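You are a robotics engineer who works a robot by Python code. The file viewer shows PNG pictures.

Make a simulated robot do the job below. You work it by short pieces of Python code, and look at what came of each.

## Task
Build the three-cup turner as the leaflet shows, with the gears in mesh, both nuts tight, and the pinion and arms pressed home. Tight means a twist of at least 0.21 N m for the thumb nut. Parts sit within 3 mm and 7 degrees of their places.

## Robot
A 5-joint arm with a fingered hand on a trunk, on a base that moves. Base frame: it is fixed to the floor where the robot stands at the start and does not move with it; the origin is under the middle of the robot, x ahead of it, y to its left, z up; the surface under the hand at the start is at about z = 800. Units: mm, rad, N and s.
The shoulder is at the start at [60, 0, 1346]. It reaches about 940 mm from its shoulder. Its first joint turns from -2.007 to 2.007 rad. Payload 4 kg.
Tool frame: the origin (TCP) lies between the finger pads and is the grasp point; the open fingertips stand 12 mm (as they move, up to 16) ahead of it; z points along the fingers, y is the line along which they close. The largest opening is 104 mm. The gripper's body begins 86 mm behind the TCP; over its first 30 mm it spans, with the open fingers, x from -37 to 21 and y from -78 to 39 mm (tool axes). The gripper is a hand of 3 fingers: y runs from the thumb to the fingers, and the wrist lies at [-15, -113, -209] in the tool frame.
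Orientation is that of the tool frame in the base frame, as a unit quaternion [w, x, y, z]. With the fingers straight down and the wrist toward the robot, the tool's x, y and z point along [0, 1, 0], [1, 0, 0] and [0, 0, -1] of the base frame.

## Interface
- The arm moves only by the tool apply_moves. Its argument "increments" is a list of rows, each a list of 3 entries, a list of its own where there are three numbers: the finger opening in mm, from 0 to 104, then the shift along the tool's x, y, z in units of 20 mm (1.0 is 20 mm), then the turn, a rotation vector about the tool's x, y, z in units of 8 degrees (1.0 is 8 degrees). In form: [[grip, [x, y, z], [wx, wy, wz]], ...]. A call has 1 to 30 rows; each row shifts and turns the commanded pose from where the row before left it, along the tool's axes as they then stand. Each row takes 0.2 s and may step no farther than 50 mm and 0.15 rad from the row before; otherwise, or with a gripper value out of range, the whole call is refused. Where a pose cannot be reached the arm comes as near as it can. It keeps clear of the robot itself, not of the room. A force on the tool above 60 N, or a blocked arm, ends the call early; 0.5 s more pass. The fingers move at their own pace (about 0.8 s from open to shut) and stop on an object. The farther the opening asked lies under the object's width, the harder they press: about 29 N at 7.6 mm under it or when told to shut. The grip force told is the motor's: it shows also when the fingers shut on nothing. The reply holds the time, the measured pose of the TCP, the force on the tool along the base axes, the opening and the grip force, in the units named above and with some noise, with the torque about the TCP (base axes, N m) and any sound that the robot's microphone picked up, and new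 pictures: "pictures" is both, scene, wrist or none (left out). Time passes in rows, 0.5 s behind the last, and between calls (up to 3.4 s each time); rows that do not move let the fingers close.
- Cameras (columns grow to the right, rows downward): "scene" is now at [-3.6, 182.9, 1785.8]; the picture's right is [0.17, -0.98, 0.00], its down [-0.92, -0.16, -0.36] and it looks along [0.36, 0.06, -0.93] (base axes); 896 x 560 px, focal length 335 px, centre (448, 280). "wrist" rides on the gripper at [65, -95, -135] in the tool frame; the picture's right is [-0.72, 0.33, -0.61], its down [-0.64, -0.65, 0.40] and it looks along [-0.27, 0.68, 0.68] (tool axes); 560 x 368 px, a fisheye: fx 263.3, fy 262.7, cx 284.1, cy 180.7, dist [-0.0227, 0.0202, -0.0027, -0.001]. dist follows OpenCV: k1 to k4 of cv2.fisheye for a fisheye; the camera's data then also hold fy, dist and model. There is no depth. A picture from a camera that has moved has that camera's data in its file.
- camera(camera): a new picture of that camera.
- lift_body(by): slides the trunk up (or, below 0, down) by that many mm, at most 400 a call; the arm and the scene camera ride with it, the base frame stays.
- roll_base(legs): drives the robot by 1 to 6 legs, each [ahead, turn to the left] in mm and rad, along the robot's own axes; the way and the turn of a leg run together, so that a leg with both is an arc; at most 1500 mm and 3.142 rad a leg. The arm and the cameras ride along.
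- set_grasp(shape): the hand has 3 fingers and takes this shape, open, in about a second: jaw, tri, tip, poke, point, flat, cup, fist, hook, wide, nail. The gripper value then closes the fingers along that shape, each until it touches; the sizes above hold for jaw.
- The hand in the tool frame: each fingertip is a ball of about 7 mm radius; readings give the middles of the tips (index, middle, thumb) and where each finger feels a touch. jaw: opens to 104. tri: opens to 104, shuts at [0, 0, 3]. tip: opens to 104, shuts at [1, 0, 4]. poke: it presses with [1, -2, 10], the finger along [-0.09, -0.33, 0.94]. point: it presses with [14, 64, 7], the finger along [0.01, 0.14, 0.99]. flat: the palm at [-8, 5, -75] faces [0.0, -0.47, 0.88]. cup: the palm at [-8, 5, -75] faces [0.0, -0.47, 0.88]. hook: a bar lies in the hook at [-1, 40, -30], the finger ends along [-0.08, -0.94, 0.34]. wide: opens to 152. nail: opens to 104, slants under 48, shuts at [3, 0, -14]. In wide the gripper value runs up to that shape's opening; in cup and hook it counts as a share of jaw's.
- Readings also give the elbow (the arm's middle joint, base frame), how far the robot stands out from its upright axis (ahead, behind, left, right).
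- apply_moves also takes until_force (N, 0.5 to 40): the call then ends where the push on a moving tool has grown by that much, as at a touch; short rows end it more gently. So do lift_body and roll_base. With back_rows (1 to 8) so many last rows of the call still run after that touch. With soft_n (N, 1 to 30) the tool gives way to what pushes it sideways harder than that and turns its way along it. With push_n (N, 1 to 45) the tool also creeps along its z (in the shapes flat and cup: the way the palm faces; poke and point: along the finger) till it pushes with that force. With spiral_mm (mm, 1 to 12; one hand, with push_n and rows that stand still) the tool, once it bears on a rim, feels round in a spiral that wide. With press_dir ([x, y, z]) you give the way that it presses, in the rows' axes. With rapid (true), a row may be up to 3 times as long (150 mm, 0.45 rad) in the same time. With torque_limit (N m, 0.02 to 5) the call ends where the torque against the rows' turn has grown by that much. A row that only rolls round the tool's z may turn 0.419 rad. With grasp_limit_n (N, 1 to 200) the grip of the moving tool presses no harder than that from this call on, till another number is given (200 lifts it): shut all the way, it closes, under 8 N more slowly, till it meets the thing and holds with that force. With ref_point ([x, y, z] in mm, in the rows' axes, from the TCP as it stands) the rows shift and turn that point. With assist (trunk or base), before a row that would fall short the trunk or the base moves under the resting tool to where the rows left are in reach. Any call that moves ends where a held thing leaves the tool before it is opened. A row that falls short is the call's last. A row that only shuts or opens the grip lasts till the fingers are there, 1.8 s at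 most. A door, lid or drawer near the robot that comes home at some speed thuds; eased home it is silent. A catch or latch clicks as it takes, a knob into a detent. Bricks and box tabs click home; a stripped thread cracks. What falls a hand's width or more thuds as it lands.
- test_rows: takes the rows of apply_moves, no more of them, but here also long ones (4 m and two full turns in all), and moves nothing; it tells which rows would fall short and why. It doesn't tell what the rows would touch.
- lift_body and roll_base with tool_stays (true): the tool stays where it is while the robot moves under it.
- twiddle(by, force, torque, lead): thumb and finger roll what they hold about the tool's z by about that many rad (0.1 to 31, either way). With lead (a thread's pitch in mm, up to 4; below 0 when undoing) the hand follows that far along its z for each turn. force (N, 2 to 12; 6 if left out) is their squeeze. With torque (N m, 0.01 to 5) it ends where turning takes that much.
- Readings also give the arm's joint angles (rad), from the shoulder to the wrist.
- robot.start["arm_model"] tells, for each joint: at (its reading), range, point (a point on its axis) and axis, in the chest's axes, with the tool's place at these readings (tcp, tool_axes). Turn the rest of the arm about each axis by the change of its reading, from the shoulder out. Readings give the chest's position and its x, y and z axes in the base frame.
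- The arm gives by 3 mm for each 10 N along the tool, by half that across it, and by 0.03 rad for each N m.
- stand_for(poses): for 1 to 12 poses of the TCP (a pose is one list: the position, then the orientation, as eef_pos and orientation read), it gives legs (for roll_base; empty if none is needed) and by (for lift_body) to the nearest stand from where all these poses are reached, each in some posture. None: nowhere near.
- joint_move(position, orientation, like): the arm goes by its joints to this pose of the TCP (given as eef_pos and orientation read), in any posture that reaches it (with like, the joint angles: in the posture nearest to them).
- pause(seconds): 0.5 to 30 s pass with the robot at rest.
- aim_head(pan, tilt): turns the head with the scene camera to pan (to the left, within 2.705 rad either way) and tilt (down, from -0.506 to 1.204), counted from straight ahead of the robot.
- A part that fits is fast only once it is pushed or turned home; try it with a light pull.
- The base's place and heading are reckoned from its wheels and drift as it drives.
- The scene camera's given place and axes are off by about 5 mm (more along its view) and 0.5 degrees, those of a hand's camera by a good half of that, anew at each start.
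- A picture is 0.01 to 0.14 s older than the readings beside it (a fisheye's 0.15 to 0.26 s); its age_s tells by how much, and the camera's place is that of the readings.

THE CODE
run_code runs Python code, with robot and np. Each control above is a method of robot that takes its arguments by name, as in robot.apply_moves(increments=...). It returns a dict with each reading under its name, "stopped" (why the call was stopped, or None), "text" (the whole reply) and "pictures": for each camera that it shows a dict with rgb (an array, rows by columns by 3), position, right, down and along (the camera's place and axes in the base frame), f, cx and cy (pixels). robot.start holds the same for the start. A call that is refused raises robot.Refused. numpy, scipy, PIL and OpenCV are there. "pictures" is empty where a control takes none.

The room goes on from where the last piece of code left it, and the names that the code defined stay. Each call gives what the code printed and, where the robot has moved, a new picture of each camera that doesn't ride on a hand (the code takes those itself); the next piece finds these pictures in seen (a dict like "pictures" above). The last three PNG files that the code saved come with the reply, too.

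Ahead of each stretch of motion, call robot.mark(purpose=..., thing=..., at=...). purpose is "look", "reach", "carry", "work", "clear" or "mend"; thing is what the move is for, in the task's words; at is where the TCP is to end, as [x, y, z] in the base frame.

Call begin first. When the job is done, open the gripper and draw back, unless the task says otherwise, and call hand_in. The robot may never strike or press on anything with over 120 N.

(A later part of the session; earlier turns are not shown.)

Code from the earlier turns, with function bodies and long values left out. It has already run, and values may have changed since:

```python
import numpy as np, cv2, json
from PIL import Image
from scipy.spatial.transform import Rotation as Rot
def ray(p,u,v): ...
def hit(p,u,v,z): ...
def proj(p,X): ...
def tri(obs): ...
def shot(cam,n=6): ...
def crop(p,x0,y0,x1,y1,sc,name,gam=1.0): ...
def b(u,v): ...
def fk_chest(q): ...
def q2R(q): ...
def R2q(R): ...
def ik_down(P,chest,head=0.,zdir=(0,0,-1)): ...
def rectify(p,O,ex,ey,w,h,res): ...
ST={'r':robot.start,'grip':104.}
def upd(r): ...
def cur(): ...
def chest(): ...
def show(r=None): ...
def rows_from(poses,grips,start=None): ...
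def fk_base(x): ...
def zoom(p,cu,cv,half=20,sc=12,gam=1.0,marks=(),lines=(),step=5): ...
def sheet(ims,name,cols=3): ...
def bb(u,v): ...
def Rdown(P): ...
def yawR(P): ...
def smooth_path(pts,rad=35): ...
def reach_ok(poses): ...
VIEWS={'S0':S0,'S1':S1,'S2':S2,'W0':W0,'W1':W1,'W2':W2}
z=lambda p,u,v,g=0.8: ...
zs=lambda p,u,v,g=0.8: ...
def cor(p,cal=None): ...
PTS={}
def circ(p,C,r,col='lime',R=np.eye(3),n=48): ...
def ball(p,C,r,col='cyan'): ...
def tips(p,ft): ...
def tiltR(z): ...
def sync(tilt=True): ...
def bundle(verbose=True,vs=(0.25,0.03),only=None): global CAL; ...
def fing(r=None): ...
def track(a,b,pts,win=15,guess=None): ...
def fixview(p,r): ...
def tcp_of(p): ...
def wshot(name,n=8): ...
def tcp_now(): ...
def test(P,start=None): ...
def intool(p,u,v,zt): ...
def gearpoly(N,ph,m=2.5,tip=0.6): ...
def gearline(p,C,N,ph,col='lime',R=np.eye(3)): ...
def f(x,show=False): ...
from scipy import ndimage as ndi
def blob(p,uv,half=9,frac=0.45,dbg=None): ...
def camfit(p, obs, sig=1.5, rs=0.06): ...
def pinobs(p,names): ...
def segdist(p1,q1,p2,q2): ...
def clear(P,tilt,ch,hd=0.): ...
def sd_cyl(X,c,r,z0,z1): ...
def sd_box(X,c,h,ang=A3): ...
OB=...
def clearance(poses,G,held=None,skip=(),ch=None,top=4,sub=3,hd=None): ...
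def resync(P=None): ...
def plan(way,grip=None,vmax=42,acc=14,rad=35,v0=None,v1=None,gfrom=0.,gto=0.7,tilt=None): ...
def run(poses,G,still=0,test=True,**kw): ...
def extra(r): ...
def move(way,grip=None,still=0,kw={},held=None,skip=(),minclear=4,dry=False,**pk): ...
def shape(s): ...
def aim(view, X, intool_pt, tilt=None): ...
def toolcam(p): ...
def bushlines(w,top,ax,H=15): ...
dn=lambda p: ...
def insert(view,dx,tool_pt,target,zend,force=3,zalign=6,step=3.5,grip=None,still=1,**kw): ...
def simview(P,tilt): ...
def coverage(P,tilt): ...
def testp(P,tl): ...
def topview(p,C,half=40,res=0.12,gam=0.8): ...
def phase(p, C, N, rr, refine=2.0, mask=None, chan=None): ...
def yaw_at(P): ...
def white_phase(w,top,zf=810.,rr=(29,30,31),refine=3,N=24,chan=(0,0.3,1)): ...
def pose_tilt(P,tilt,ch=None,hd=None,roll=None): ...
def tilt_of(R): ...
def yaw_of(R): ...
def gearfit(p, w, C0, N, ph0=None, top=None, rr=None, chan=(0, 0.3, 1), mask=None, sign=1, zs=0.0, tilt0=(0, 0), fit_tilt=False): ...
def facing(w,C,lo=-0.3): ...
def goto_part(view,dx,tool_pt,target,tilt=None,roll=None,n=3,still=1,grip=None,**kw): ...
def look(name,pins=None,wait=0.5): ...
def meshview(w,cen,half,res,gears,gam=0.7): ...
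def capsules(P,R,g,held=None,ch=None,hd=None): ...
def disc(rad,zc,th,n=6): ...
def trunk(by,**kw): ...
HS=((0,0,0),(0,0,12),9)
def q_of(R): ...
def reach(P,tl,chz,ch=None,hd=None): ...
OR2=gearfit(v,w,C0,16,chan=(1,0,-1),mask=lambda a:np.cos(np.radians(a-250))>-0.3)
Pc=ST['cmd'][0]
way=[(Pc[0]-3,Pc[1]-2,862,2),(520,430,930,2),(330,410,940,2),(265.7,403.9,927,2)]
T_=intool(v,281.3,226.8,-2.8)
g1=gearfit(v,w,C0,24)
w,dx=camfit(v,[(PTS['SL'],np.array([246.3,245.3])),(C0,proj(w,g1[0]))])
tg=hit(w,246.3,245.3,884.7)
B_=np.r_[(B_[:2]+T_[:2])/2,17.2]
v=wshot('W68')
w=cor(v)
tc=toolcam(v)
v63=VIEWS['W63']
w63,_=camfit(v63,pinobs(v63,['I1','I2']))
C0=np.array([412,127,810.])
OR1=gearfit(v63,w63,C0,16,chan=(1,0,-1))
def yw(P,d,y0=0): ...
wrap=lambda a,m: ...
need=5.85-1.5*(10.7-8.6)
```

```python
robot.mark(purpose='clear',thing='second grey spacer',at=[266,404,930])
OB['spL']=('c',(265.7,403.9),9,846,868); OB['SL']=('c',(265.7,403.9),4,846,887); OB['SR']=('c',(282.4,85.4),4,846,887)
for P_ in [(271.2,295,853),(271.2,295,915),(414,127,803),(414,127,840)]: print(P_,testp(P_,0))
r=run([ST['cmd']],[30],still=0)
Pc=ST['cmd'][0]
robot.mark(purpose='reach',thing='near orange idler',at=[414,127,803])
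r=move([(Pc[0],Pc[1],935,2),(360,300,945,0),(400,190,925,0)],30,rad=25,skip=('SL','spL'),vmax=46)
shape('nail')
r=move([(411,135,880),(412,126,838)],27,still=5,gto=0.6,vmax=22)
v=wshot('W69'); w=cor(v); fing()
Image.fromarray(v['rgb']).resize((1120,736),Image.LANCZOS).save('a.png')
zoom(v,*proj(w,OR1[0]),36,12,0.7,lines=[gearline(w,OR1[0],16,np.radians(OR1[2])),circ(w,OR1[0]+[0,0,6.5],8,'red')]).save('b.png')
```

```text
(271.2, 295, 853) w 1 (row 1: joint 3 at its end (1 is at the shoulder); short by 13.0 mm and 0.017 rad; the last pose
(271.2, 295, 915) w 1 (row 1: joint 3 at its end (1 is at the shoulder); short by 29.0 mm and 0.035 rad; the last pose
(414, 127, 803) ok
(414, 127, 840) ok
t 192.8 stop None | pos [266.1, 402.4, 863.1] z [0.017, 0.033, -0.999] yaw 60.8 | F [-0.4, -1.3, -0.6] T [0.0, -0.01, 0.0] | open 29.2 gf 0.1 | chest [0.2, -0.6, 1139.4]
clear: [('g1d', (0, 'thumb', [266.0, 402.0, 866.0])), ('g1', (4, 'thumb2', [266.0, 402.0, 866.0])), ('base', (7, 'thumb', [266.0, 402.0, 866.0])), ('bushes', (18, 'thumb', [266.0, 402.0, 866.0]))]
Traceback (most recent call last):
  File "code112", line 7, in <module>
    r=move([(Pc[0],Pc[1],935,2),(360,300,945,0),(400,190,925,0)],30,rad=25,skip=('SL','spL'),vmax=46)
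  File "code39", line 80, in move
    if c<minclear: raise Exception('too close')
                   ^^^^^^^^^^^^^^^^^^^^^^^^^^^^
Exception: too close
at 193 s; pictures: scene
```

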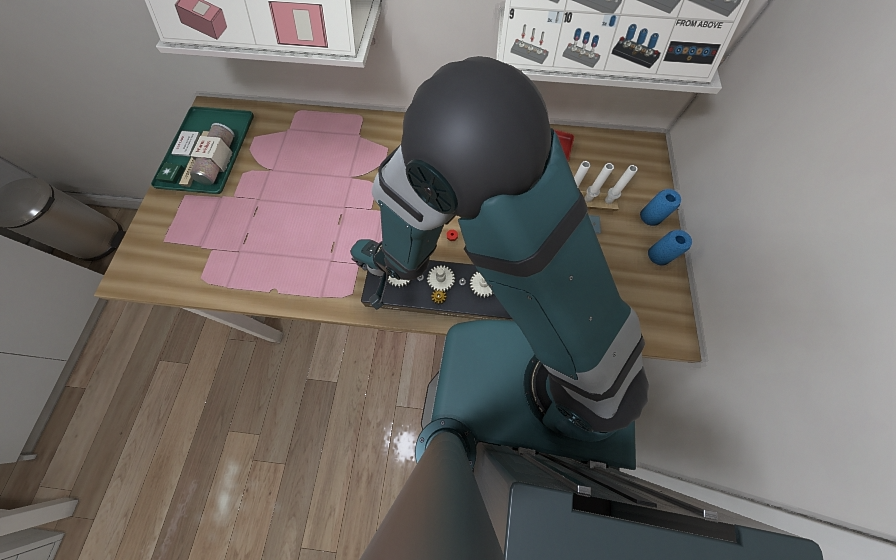

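```python
Pc=ST['cmd'][0]
robot.mark(purpose='reach',thing='far orange idler',at=[732,390,803])
r=move([(Pc[0],Pc[1],935,2),(480,400,925,0),(660,390,885,0)],30,rad=25,skip=('SL','spL','g1','g1d'),vmax=46)
shape('nail')
r=move([(715,388,868),(730,389,838)],27,still=5,gto=0.6,vmax=22)
v=wshot('W69'); w=cor(v); fing()
Image.fromarray(v['rgb']).resize((1120,736),Image.LANCZOS).save('a.png')
zoom(v,*proj(w,OR2[0]),36,12,0.7,lines=[gearline(w,OR2[0],16,np.radians(OR2[2])),circ(w,OR2[0]+[0,0,6.5],8,'red')]).save('b.png')
```

```text
clear: [('base', (7, 'thumb', [266.0, 402.0, 866.0])), ('bushes', (18, 'thumb', [266.0, 402.0, 866.0])), ('pins', (24, 'thumb', [266.0, 402.0, 866.0])), ('brown', (58, 'thumb', [660.0, 390.0, 885.0]))]
t 196.0 stop None | pos [657.8, 388.5, 885.6] z [-0.002, -0.003, -1.0] yaw 31.9 | F [-0.4, -0.8, -0.4] T [-0.01, 0.03, -0.02] | open 28.8 gf 0.0 | chest [0.3, -0.6, 1139.4]
clear: [('or2', (27, 'idx', [730.0, 389.0, 838.0])), ('labelbox', (44, 'thumb2', [730.0, 389.0, 838.0])), ('brown', (49, 'thumb', [686.0, 389.0, 877.0])), ('wallF', (58, 'mid', [730.0, 389.0, 838.0]))]
t 199.3 stop None | pos [730.0, 387.5, 836.9] z [-0.001, -0.002, -1.0] yaw 29.1 | F [0.4, -1.2, -0.3] T [-0.02, 0.04, 0.01] | open 27.7 gf 0.0 | chest [0.3, -0.6, 1139.4]
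tips [[2.5, 21.8, -12.3], [-8.9, -3.9, -47.1], [3.0, -22.4, -14.5]] touch None meanF [0.05, 0.19, -0.06]
at 199 s; pictures: scene, a.png, b.png
```

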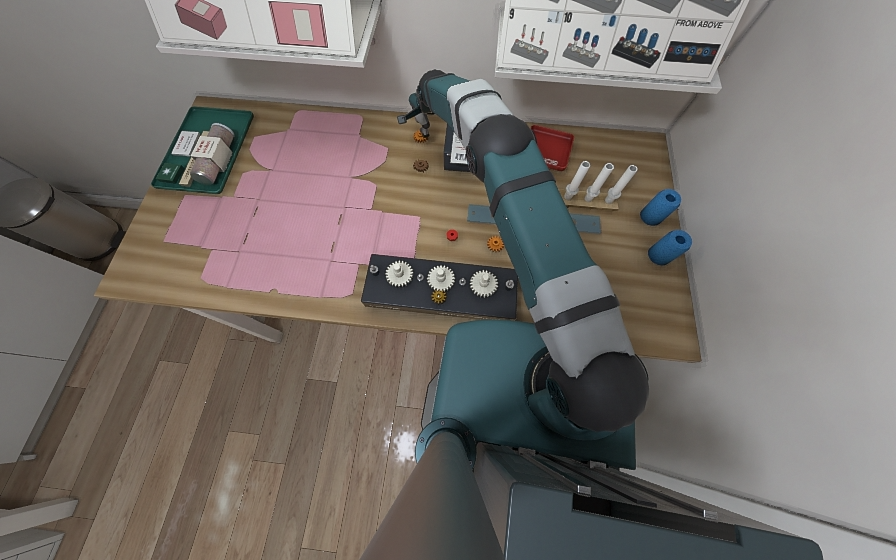

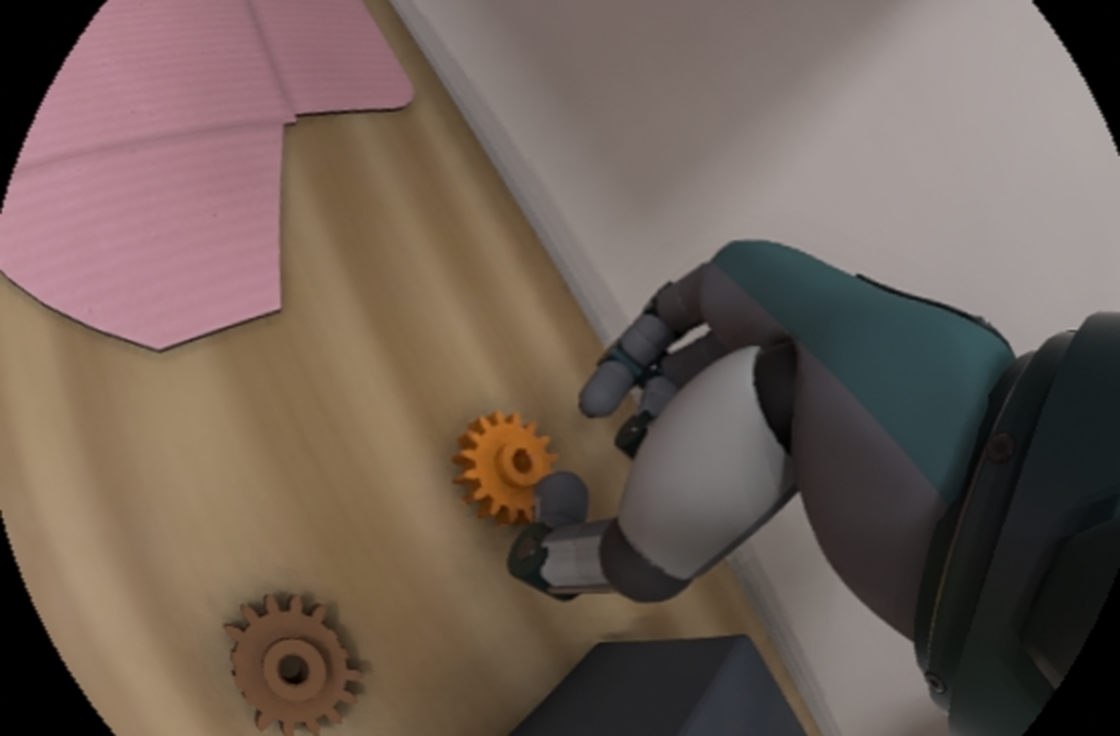

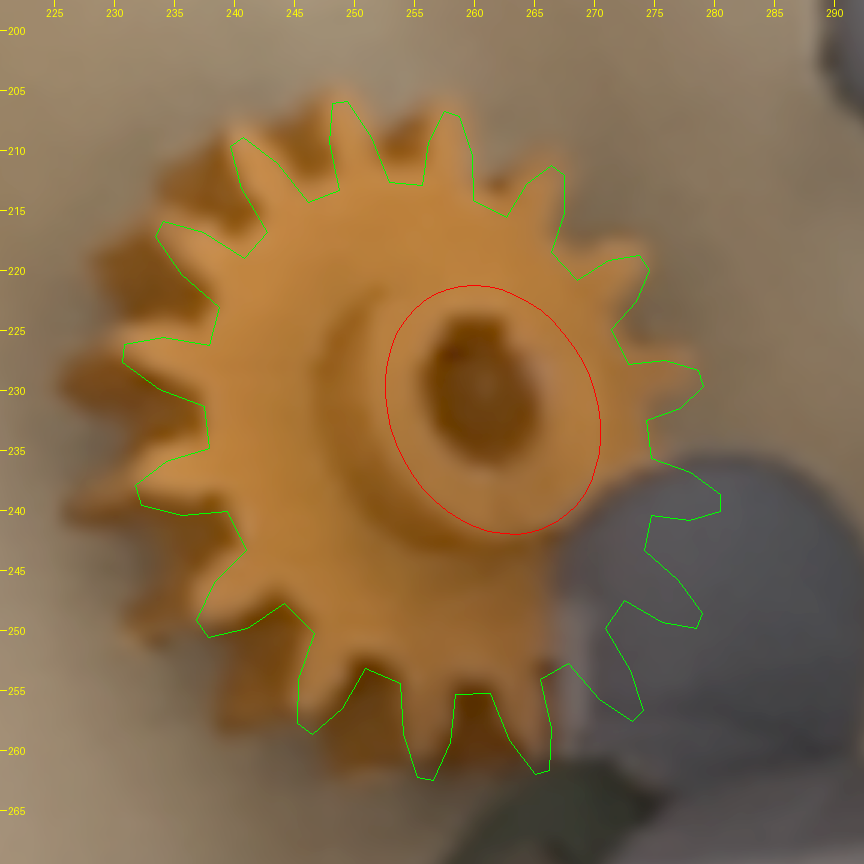

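```python
OR2b=gearfit(v,w,OR2[0],16,chan=(1,0,-1),mask=lambda a:np.cos(np.radians(a-130))>-0.5)
OR2c=gearfit(v,w,OR2[0],16,chan=(1,1,0),mask=lambda a:np.cos(np.radians(a-150))>-0.1)
for zt in(816,817,818): print(hit(w,260.9,230.2,zt))
tc=toolcam(v)
print(intool(v,280.5,248.5,-14),intool(v,298.5,198.5,-13),intool(v,264,279,-15),intool(v,264,279,-20))
def sph(p,X,r_,col='cyan'):
    d=np.array(X,float)-p['position']; d/=np.linalg.norm(d); a=np.cross(d,[0,0,1.]); a/=np.linalg.norm(a); return circ(p,X,r_,col,np.c_[a,np.cross(d,a),d])
zoom(v,275,240,56,8,0.6,step=10,lines=[gearline(w,OR2b[0],16,np.radians(OR2b[2])),circ(w,OR2b[0]+[0,0,7],8.7,'red'),sph(tc,[1.5,21.8,-13.5],7.3),sph(tc,[1.5,-21.8,-13.5],7.3)]).save('b.png')
```

```text
gear centre [732.31 391.37] z 810.0 tilt deg [0. 0.] phase 8.8 amp 9.5
gear centre [732.48 391.01] z 810.0 tilt deg [0. 0.] phase 8.1 amp 27.8
[732.31 391.43 816.  ]
[731.54 391.47 817.  ]
[730.77 391.52 818.  ]
[  0.31 -20.7  -14.  ] [  1.56  21.41 -13.  ] [  2.94 -43.86 -15.  ] [  5.61 -46.12 -20.  ]
at 199 s; pictures: b.png
```

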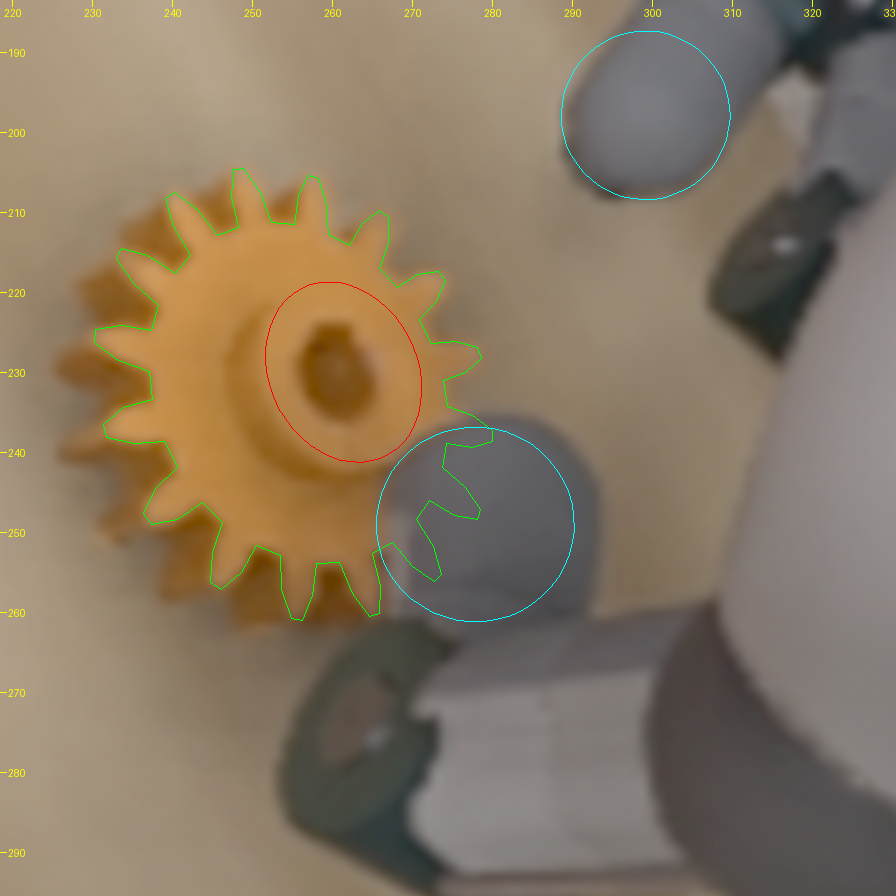

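```python
X=np.array([732.3,391.3,810.])
A=aim(v,X,(1.2,0.2,-3.0)); print(A)
del OB['or2']
r=move([(A[0],A[1],A[2]+14),A],grip=23,still=1,rad=8,vmax=12,acc=7)
v=wshot('W70'); w=cor(v); tc=toolcam(v); fing()
P,R=tcp_of(v)
g_=gearfit(v,w,X,16,chan=(1,1,0),mask=lambda a:np.cos(np.radians(a-125))>0.1)
print('in tool',R.T@(g_[0]-P))
zoom(v,285,225,44,10,0.6,lines=[gearline(w,g_[0],16,np.radians(g_[2])),circ(tc,[1.2,0.2,-3-6],8.8,'red')]).save('b.png')
```

```text
[732.74 391.68 808.09]
clear: [('labelbox', (41, 'palm', [733.0, 392.0, 808.0])), ('brown', (41, 'thumb2', [733.0, 392.0, 808.0])), ('wallF', (56, 'mid', [733.0, 392.0, 808.0])), ('shelf', (74, 'fore', [731.0, 390.0, 835.0]))]
t 200.6 stop None | pos [733.5, 389.5, 806.8] z [-0.004, -0.002, -1.0] yaw 29.1 | F [-0.2, 0.8, 0.3] T [0.01, -0.03, 0.0] | open 23.8 gf 0.0 | chest [0.3, -0.6, 1139.4]
tips [[3.2, 19.3, -14.2], [-8.6, -4.4, -48.6], [1.4, -20.2, -15.1]] touch None meanF None
gear centre [733.16 391.05] z 810.0 tilt deg [0. 0.] phase 6.4 amp 23.2
in tool [ 1.35  0.59 -3.13]
at 201 s; pictures: scene, b.png
```

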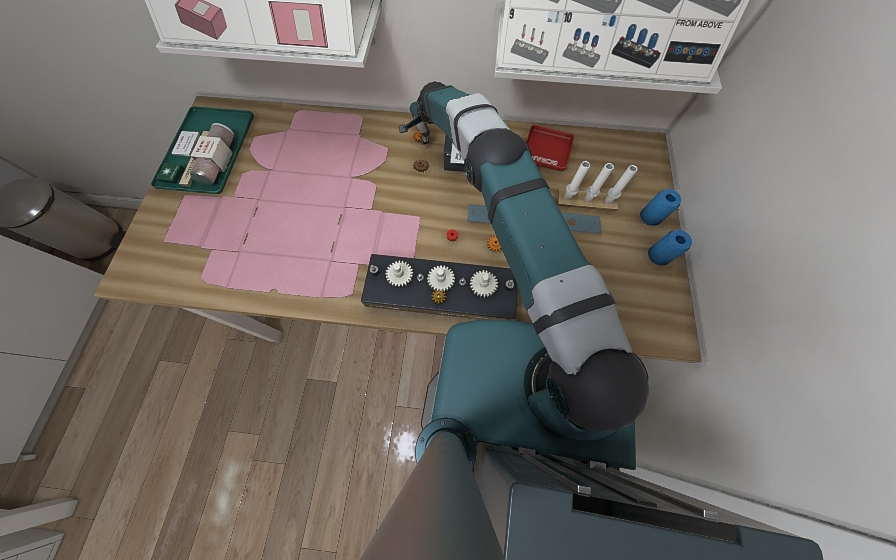

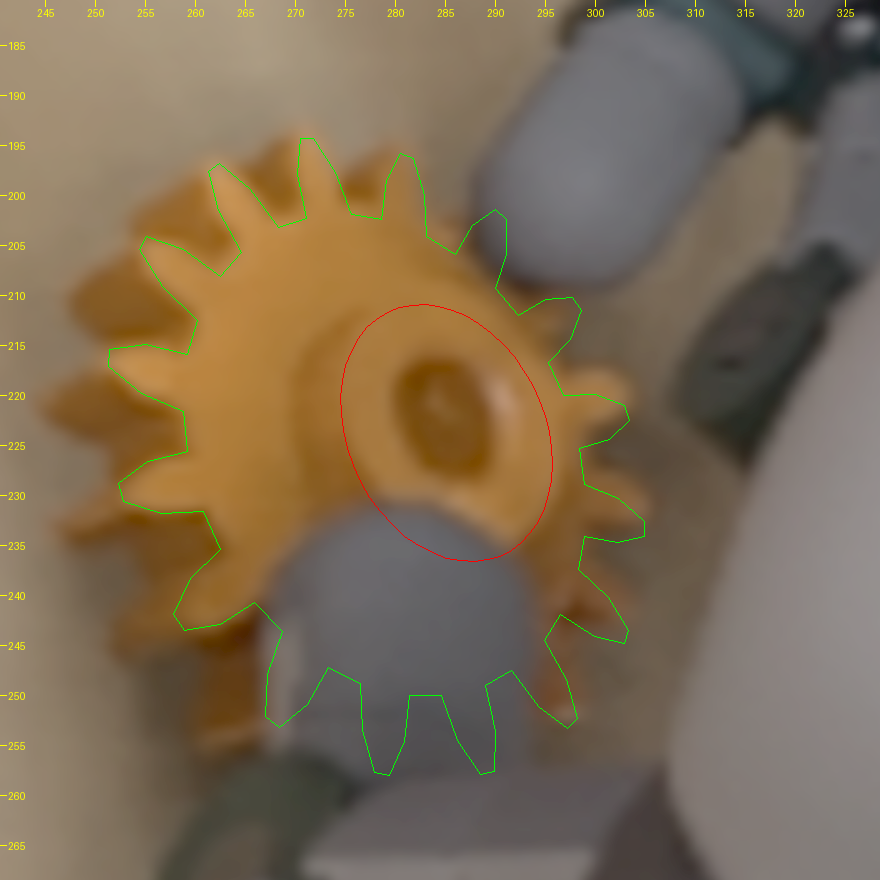

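```python
r=run([ST['cmd']]*5,[23]*5,push_n=3,test=False); fing()
r=run([ST['cmd']]*5,[0]*5,push_n=3,grasp_limit_n=5,test=False); fing()
robot.mark(purpose='carry',thing='orange idler onto its pin',at=[271,295,853])
Pc=ST['cmd'][0]
r=run([(Pc+[0,0,k],pose_tilt(Pc,0)) for k in(8,16,26)],[0]*3,still=2); fing()
v=wshot('W71'); w=cor(v); tc=toolcam(v)
zoom(v,285,225,44,10,0.6,lines=[circ(tc,[1.2,0.2,-6.6-6],8.8,'red'),circ(tc,[1.2,0.2,-6.6],22.5)]).save('b.png')
```

```text
t 202.1 stop None | pos [733.5, 388.9, 802.7] z [0.001, -0.003, -1.0] yaw 29.2 | F [0.4, 0.5, 2.7] T [0.04, -0.03, 0.01] | open 23.5 gf 0.2 | chest [-0.2, -0.8, 1139.4]
tips [[1.6, 17.9, -14.1], [-9.3, -4.1, -47.2], [1.4, -20.2, -15.1]] touch [[5.2, 15.0, -7.3], None, [0.2, -20.0, -7.1]] meanF [0.22, -0.26, 1.12]
t 203.6 stop None | pos [733.3, 388.7, 802.8] z [0.001, -0.003, -1.0] yaw 29.2 | F [-0.3, -0.6, 3.3] T [-0.01, -0.04, 0.02] | open 13.2 gf 5.5 | chest [-0.1, -0.9, 1139.4]
tips [[3.3, 13.3, -13.6], [-8.6, -4.4, -53.2], [1.4, -14.9, -15.2]] touch [[2.5, 9.5, -10.9], None, [1.0, -9.6, -10.8]] meanF [0.06, -0.03, 3.55]
t 204.8 stop None | pos [731.8, 389.6, 826.7] z [-0.002, -0.003, -1.0] yaw 29.2 | F [0.4, 0.7, -0.7] T [-0.02, -0.01, 0.02] | open 12.7 gf 5.5 | chest [0.4, -0.5, 1139.4]
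tips [[3.3, 13.3, -13.6], [-8.7, -3.0, -56.9], [1.4, -14.9, -15.2]] touch [[2.0, 8.2, -10.7], None, [1.2, -10.2, -10.6]] meanF [-0.5, 0.49, 0.37]
at 205 s; pictures: scene, b.png
```

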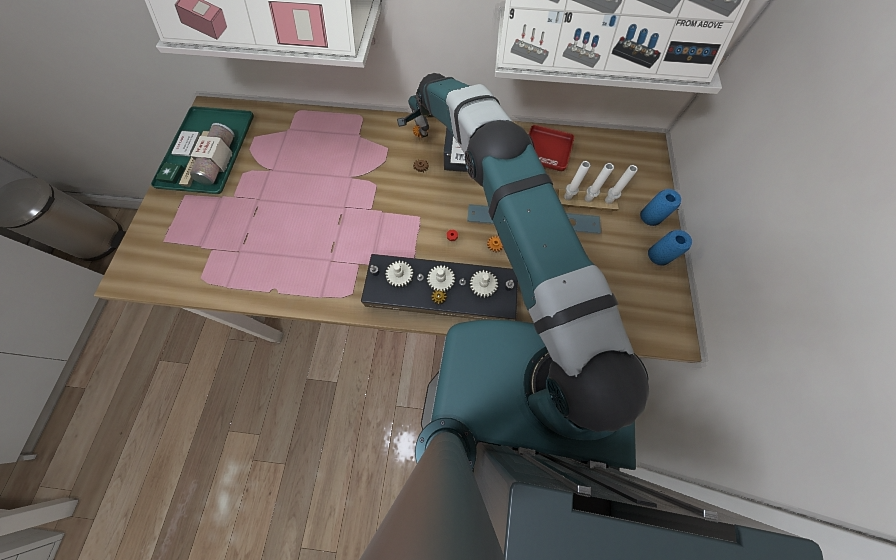

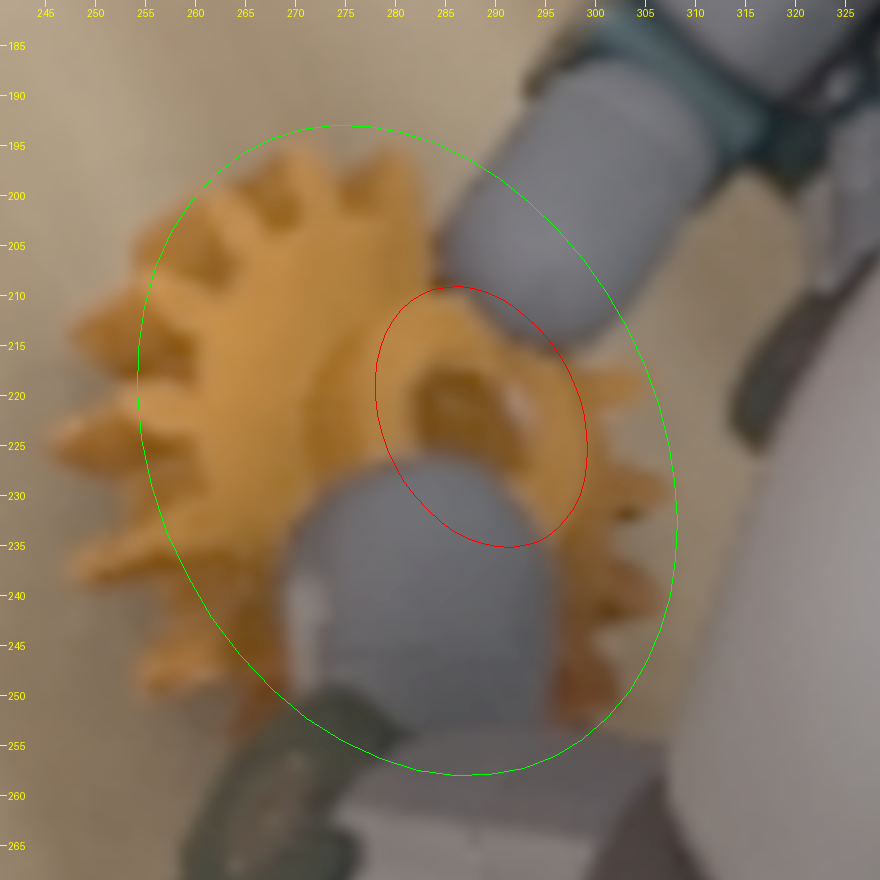

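```python
def ifeat(cam,C,Rg,ph,box,N=16,hub=(9,6),S=4,sig=0.85):
    x0,y0,n=box; F=np.zeros((n*S,n*S,3),np.float32); K=np.zeros((n*S,n*S),np.uint8)
    px=lambda X: np.round(((proj(cam,X)-[x0,y0]+0.5)*S-0.5)*16).astype(np.int32)
    o=np.array(cam['position'])
    def prism(g,z0,z1,ks,kt,inner=False):
        T=C+np.c_[g,np.full(len(g),z1)]@Rg.T; B=C+np.c_[g,np.full(len(g),z0)]@Rg.T; pt,pb=px(T),px(B)
        e=g[1:]-g[:-1]; nr=np.c_[e[:,1],-e[:,0],0*e[:,0]]; nr/=np.linalg.norm(nr,axis=1)[:,None]+1e-9; nw=nr@Rg.T
        m=(T[1:]+T[:-1])/2; vis=((o-m)*nw).sum(1)>0; rad=np.linalg.norm((g[1:]+g[:-1])/2,axis=1)
        for i in sorted(np.where(vis)[0],key=lambda i:-np.linalg.norm(m[i]-o)):
            q=np.array([pt[i],pt[i+1],pb[i+1],pb[i]]); cv2.fillConvexPoly(K,q,ks,8,4); cv2.fillConvexPoly(F,q,(float(nr[i,0]),float(nr[i,1]),float(rad[i]/10-N/8)),8,4)
        cv2.fillPoly(K,[pt],kt,8,4); cv2.fillPoly(F,[pt],(0,0,0),8,4)
    prism(gearpoly(N,ph),-10,0,2,1); t=np.linspace(0,2*np.pi,33); c=np.c_[np.cos(t),np.sin(t)]
    prism(c*hub[0],0,hub[1],3,1)
    cv2.fillPoly(K,[px(C+np.c_[c*4.4,np.full(33,hub[1])]@Rg.T)],4,8,4)
    ch=[K==0,K==1,K==2,K==3,K==4]+[F[...,i]*(K==2) for i in range(3)]+[F[...,i]*(K==3) for i in range(2)]
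    return np.stack([cv2.GaussianBlur(cv2.resize(a.astype(np.float32),(n,n),interpolation=cv2.INTER_AREA),(0,0),sig) for a in ch],-1)
def idfit(p,cam,C0,ph0,R0=np.eye(3),occ=None,n=84,zs=0.7,ts=6,hub=(9,6),save=None,scan=True):
    # cam in any frame whose z is 'up' after R0; C0: centre of the top face
    C0=np.array(C0,float); u=proj(cam,C0-R0@[0,0,4]); box=(int(u[0])-n//2,int(u[1])-n//2,n); I=p['rgb'][box[1]:box[1]+n,box[0]:box[0]+n].astype(np.float32)
    yy,xx=np.mgrid[:n,:n]; a,b_=xx/n*2-1,yy/n*2-1
    f0=ifeat(cam,C0,R0,np.radians(ph0),box,hub=hub); m=ndi.binary_dilation(f0[...,0]<0.5,iterations=5)
    if occ is not None:
        M=np.zeros((n,n),np.uint8)
        for poly in occ: cv2.fillPoly(M,[np.round(np.array(poly)-box[:2]).astype(np.int32)],1)
        m&=M==0
    def model(x):
        Rg=Rot.from_rotvec(R0@np.radians([x[3],x[4],0])).as_matrix()@R0; f=ifeat(cam,C0+R0@x[:3],Rg,np.radians(ph0+x[5]),box,hub=hub)
        A=np.concatenate([f,np.stack([f[...,k]*q for k in(0,1,2) for q in(a,b_,a*a,a*b_,b_*b_)],-1)],-1)
        co=np.linalg.lstsq(A[m],I[m],rcond=None)[0]; return A@co,Rg
    def res(x): return np.r_[(model(x)[0]-I)[m].ravel()/25,x[2]/zs,x[3:5]/ts]
    x=np.zeros(6)
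    if scan: x[5]=min(np.arange(-11,11.1,2),key=lambda q:(res(np.r_[np.zeros(5),q])**2).sum())
    st=np.array([.25,.25,.3,1,1,.7])
    for it in range(10):
        r0=res(x); wgt=1/np.sqrt(1+(r0/0.6)**2); J=np.stack([(res(x+st*e)-res(x-st*e))/2 for e in np.eye(6)],1)
        d=np.linalg.lstsq(J*wgt[:,None],-r0*wgt,rcond=None)[0]*st; x=x+d
        if np.abs(d/st).max()<0.08: break
    Mi,Rg=model(x); C=C0+R0@x[:3]; ph=(ph0+x[5])%22.5
    print('idler',C.round(2),'tilt',x[3:5].round(1),'phase %.1f'%ph,'rms %.1f'%np.sqrt(((Mi-I)[m]**2).mean()))
    if save:
        Mi=np.where(m[...,None],Mi,0).clip(0,255).astype(np.uint8)
        sheet([zoom(p,box[0]+n//2,box[1]+n//2,n//2,9,0.6,lines=[gearline(cam,C,16,np.radians(ph),R=Rg),circ(cam,C+Rg@[0,0,hub[1]],hub[0],'red',Rg)]),Image.fromarray((255*(Mi/255.)**.6).astype(np.uint8)).resize((n*9,n*9),Image.LANCZOS)],save,2)
    return C,Rg,ph
OCC=[[(267,262),(267,238),(272,229),(280,224),(288,224.5),(295,231),(298,242),(298,251),(320,251),(320,275),(255,275),(258,255),(267,247)],[(282,209),(282,202),(292,185),(320,175),(320,200),(309,203),(303,214),(296,218),(288,215)],[(309,200),(330,200),(330,260),(306,260),(311,235)]]
v69=VIEWS['W69']
for hb in [(9,5),(9,6),(9,7),(8.5,6)]:
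    idfit(v69,cor(v69),[732.3,391.3,810],8.6,occ=[[(264,275),(264,244),(272,234),(285,232),(300,240),(300,275)],[(250,275),(258,261),(270,258),(270,275)]],n=76,hub=hb,save='a.png',scan=False)
P,R=tcp_of(v)
g_=idfit(v,w,P+R@[1.2,0,-6.6],8.6,occ=OCC,save='b.png'); print(R.T@(g_[0]-P))
```

```text
idler [732.34 391.2  810.12] tilt [-0.5 -0.2] phase 8.5 rms 5.4
idler [732.74 391.17 809.34] tilt [-0.3 -0.7] phase 8.3 rms 5.4
idler [732.35 391.22 809.74] tilt [-0.1 -1.2] phase 8.3 rms 6.0
idler [732.69 391.2  809.3 ] tilt [ 0.1 -0.9] phase 8.4 rms 5.7
idler [732.08 390.48 831.12] tilt [-0.1 -2.4] phase 13.2 rms 5.5
[ 0.64  0.53 -4.32]
at 205 s; pictures: a.png, b.png
```

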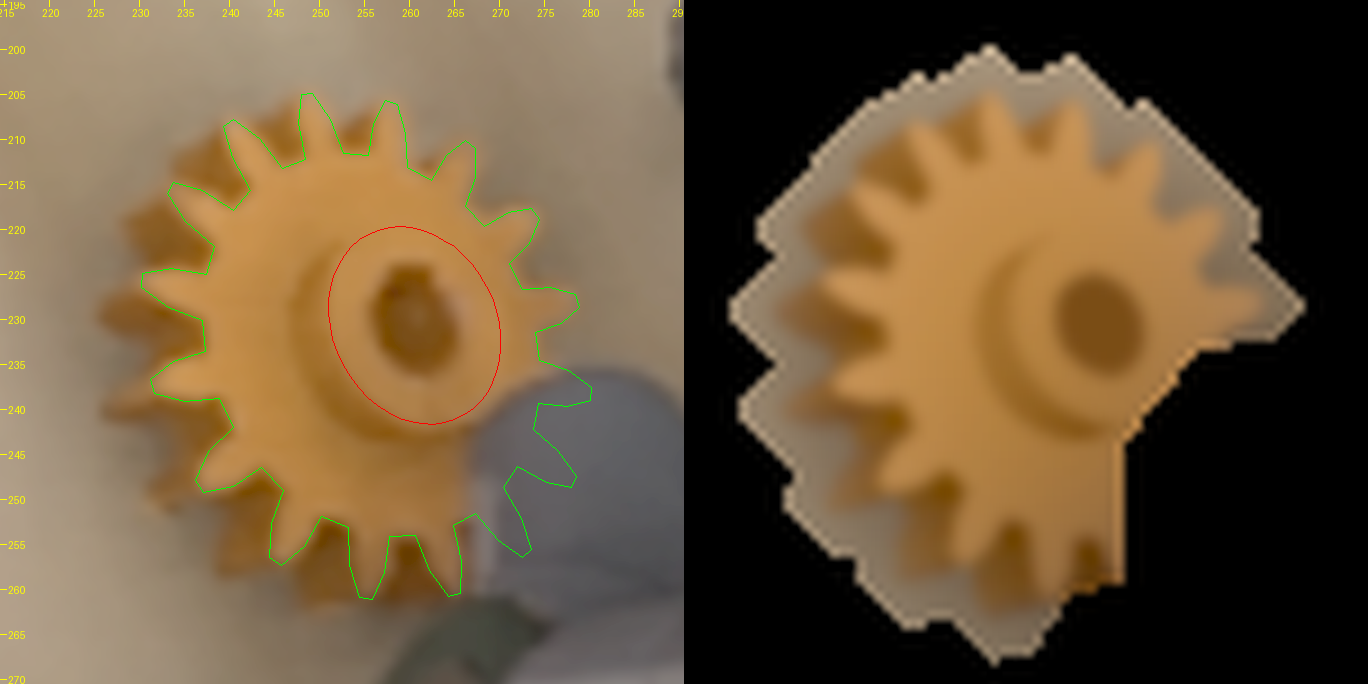

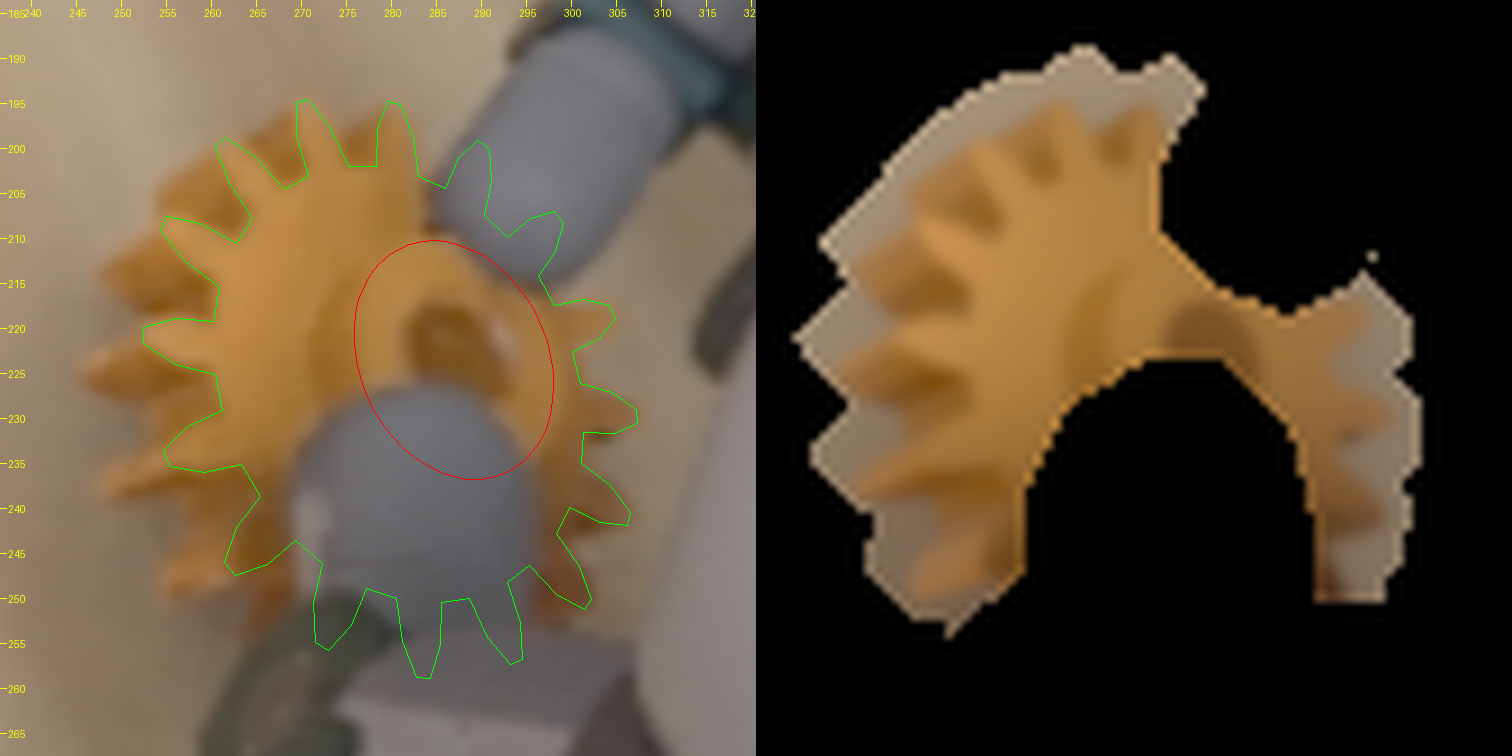

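```python
HI=disc(18,0,5)
r=move([(728,388,870),(560,345,925),(374,295,922)],held=HI,rad=40,vmax=38,acc=11); fing()
p0=np.array(ST['r']['chest position'])
r=upd(robot.roll_base(legs=[[-103,0]])); show(); extra(r); print(r['text'].split('robot x')[1][:60]); fing()
resync()
v=look('W72'); w=cor(v)
Image.fromarray(v['rgb']).resize((1120,736),Image.LANCZOS).save('a.png')
```

```text
clear: [('labelbox', (42, 'held', [639.0, 365.0, 899.0])), ('brown', (60, 'thumb2', [733.0, 389.0, 831.0])), ('wallF', (62, 'mid', [733.0, 389.0, 831.0])), ('shelf', (72, 'fore', [730.0, 388.0, 853.0]))]
t 208.3 stop None | pos [373.8, 296.2, 921.1] z [0.002, 0.005, -1.0] yaw 41.2 | F [-0.3, -0.3, -0.7] T [0.0, 0.01, -0.03] | open 12.6 gf 5.1 | chest [0.2, -0.6, 1139.4]
tips [[3.3, 13.3, -13.6], [-8.7, -3.0, -56.9], [3.1, -15.2, -14.9]] touch [[0.3, 8.1, -9.8], None, [1.0, -9.4, -9.8]] meanF None
t 209.7 stop None | pos [269.2, 297.1, 920.2] z [0.002, 0.005, -1.0] yaw 41.3 | F [-1.1, -0.4, -1.1] T [-0.05, -0.01, 0.01] | open 12.6 gf 4.6 | chest [-105.3, -1.0, 1141.6]
, y, heading: [-103.4, 0.9, 0.001]
stands out: [419.0, 286.0
tips [[3.3, 13.3, -13.6], [-8.7, -3.0, -56.9], [3.1, -15.2, -14.9]] touch [[1.4, 8.1, -9.0], None, [-0.1, -10.0, -9.7]] meanF None
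t 210.2 stop None | pos [269.6, 296.5, 920.3] z [0.002, 0.005, -1.0] yaw 41.2 | F [0.3, -0.4, -1.3] T [0.0, -0.01, 0.0] | open 12.6 gf 5.3 | chest [-103.1, -0.3, 1141.9]
at 210 s; pictures: scene, a.png
```

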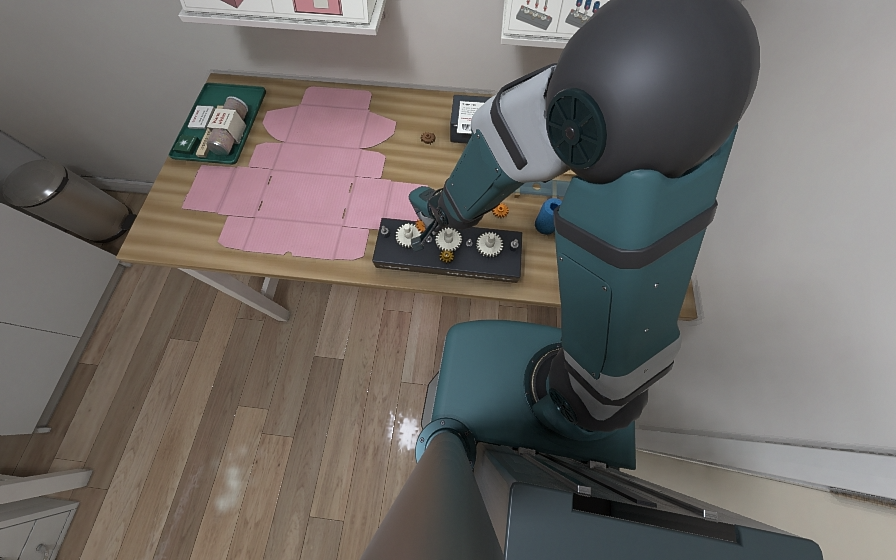

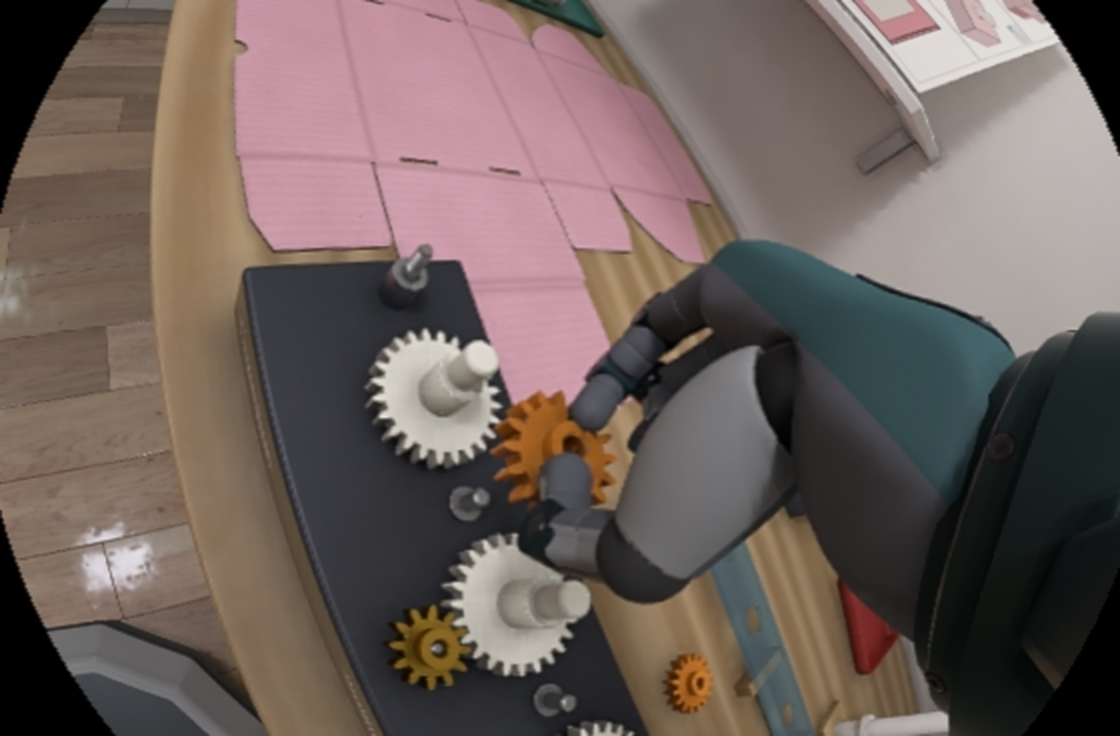

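```python
obs=pinobs(v,['I1','I2'])
w,dx=camfit(v,obs,sig=4,rs=0.3)
gs=[]
for C_ in ((268.6,345.1),(274,244.9)):
    C0=np.array([*C_,859.3]); gs.append(gearfit(v,w,C0,24,mask=facing(w,C0,-0.6)))
P,R=tcp_of(v); Pt=P+dx[:3]
tc=toolcam(v); Rz=R.T
g_=idfit(v,w,Pt+R@[0.6,0.5,-4.3],2.7,occ=OCC,save='b.png',zs=1.5); print(R.T@(g_[0]-Pt))
print(hit(w,*obs[0][1],863.9),proj(w,PTS['SL']))
```

```text
I1 [239.89 248.17] 8.2; I2 [283.53 351.03] 8.0; cam shift [ 0.08  0.3   0.08  0.04 -0.   -0.05] res px [ 0. -0. -0.  0.]
gear centre [269.51 344.41] z 859.3 tilt deg [0. 0.] phase 12.2 amp 40.2
gear centre [274.26 245.5 ] z 859.3 tilt deg [0. 0.] phase 10.2 amp 32.2
idler [270.41 297.81 923.77] tilt [ 0.1 -4.5] phase 3.5 rms 16.7
[ 0.32  1.22 -3.25]
[271.18 294.98 863.9 ] [211.9  124.19]
at 210 s; pictures: b.png
```

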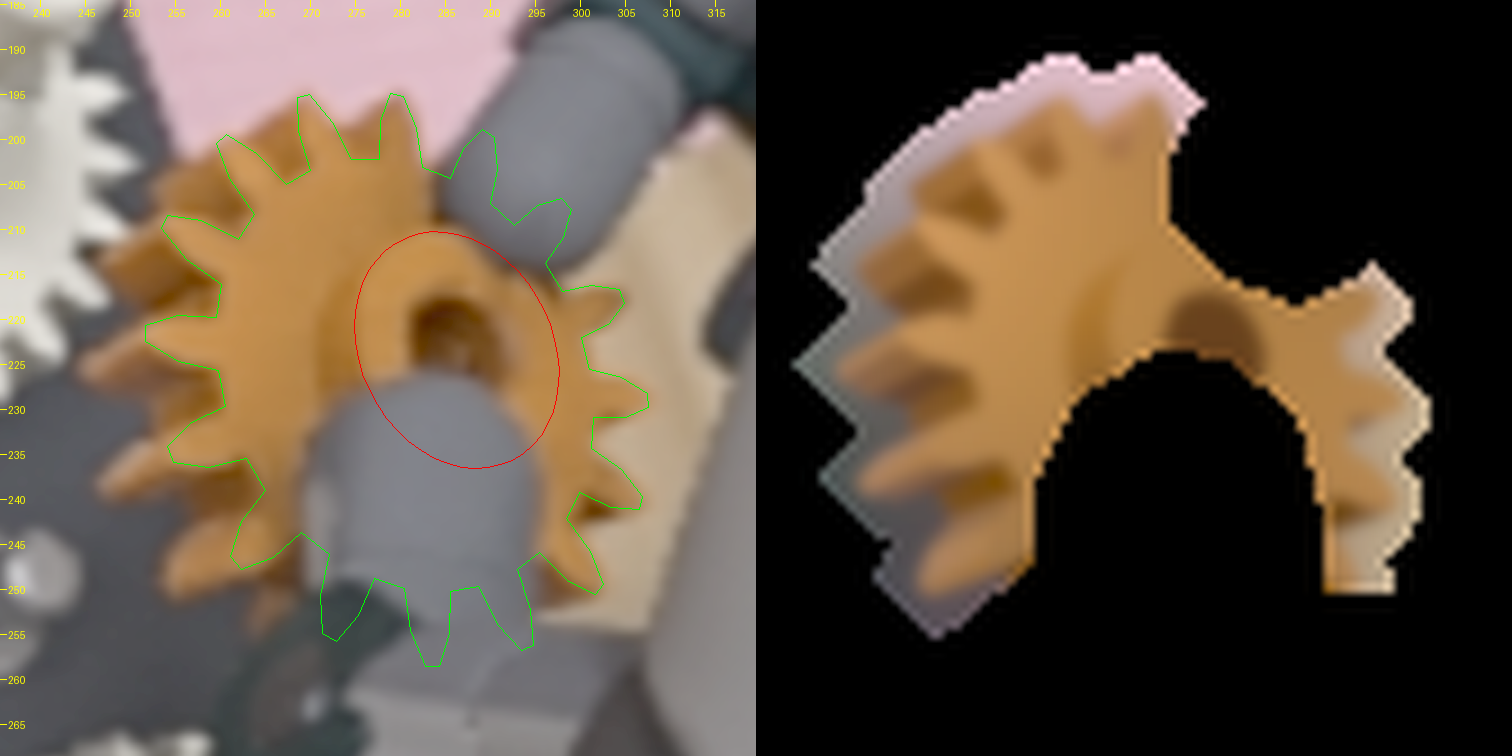

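```python
for zt in (-4,-5,-6.5):
    g_=idfit(v,w,Pt+R@[1.1,0.1,zt],3.5,occ=OCC,zs=0.005,scan=False); print(zt,R.T@(g_[0]-Pt),'bottom',R.T@(g_[0]-g_[1]@[0,0,10]-Pt))
    g_=idfit(v,w,Pt+R@[1.1,0.1,zt],3.5,occ=OCC,zs=0.005,ts=0.02,scan=False); print(zt,R.T@(g_[0]-Pt))
C0=np.array([268.6,345.1,859.3])
g1=gearfit(v,w,C0,24,mask=lambda a:np.cos(np.radians(a-345))<0.75)
C2=np.array([274,244.9,859.3])
g2=gearfit(v,w,C2,24,mask=lambda a:(np.cos(np.radians(a-30))<0.55))
meshview(w,np.array([271.2,295,859.3]),90,0.12,[(g1[0],24,g1[2],'lime'),(g2[0],24,g2[2],'lime'),(PTS['I1'],16,3.0,'red')]).save('a.png')
```

```text
idler [269.8  297.68 924.52] tilt [-0.2 -4.2] phase 3.5 rms 18.1
-4 [ 0.63  0.68 -4.  ] bottom [0.11 1.17 5.98]
idler [269.34 297.55 924.52] tilt [-0. -0.] phase 3.8 rms 18.5
-4 [ 0.84  0.25 -4.  ]
idler [268.9  297.51 925.52] tilt [-0.2 -3.9] phase 3.5 rms 17.5
-5 [ 1.1  -0.11 -5.  ] bottom [0.6  0.34 4.98]
idler [268.6  297.42 925.52] tilt [-0. -0.] phase 4.1 rms 17.9
-5 [ 1.22 -0.39 -5.  ]
idler [267.52 297.25 927.02] tilt [-0.4 -2.9] phase 3.7 rms 16.0
-6.5 [ 1.82 -1.31 -6.5 ] bottom [ 1.41 -1.01  3.48]
idler [267.32 297.11 927.02] tilt [-0. -0.] phase 4.0 rms 16.3
-6.5 [ 1.84 -1.55 -6.5 ]
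gear centre [269.55 344.29] z 859.3 tilt deg [0. 0.] phase 12.1 amp 38.1
gear centre [274.28 245.45] z 859.3 tilt deg [0. 0.] phase 10.1 amp 36.2
at 210 s; pictures: a.png
```

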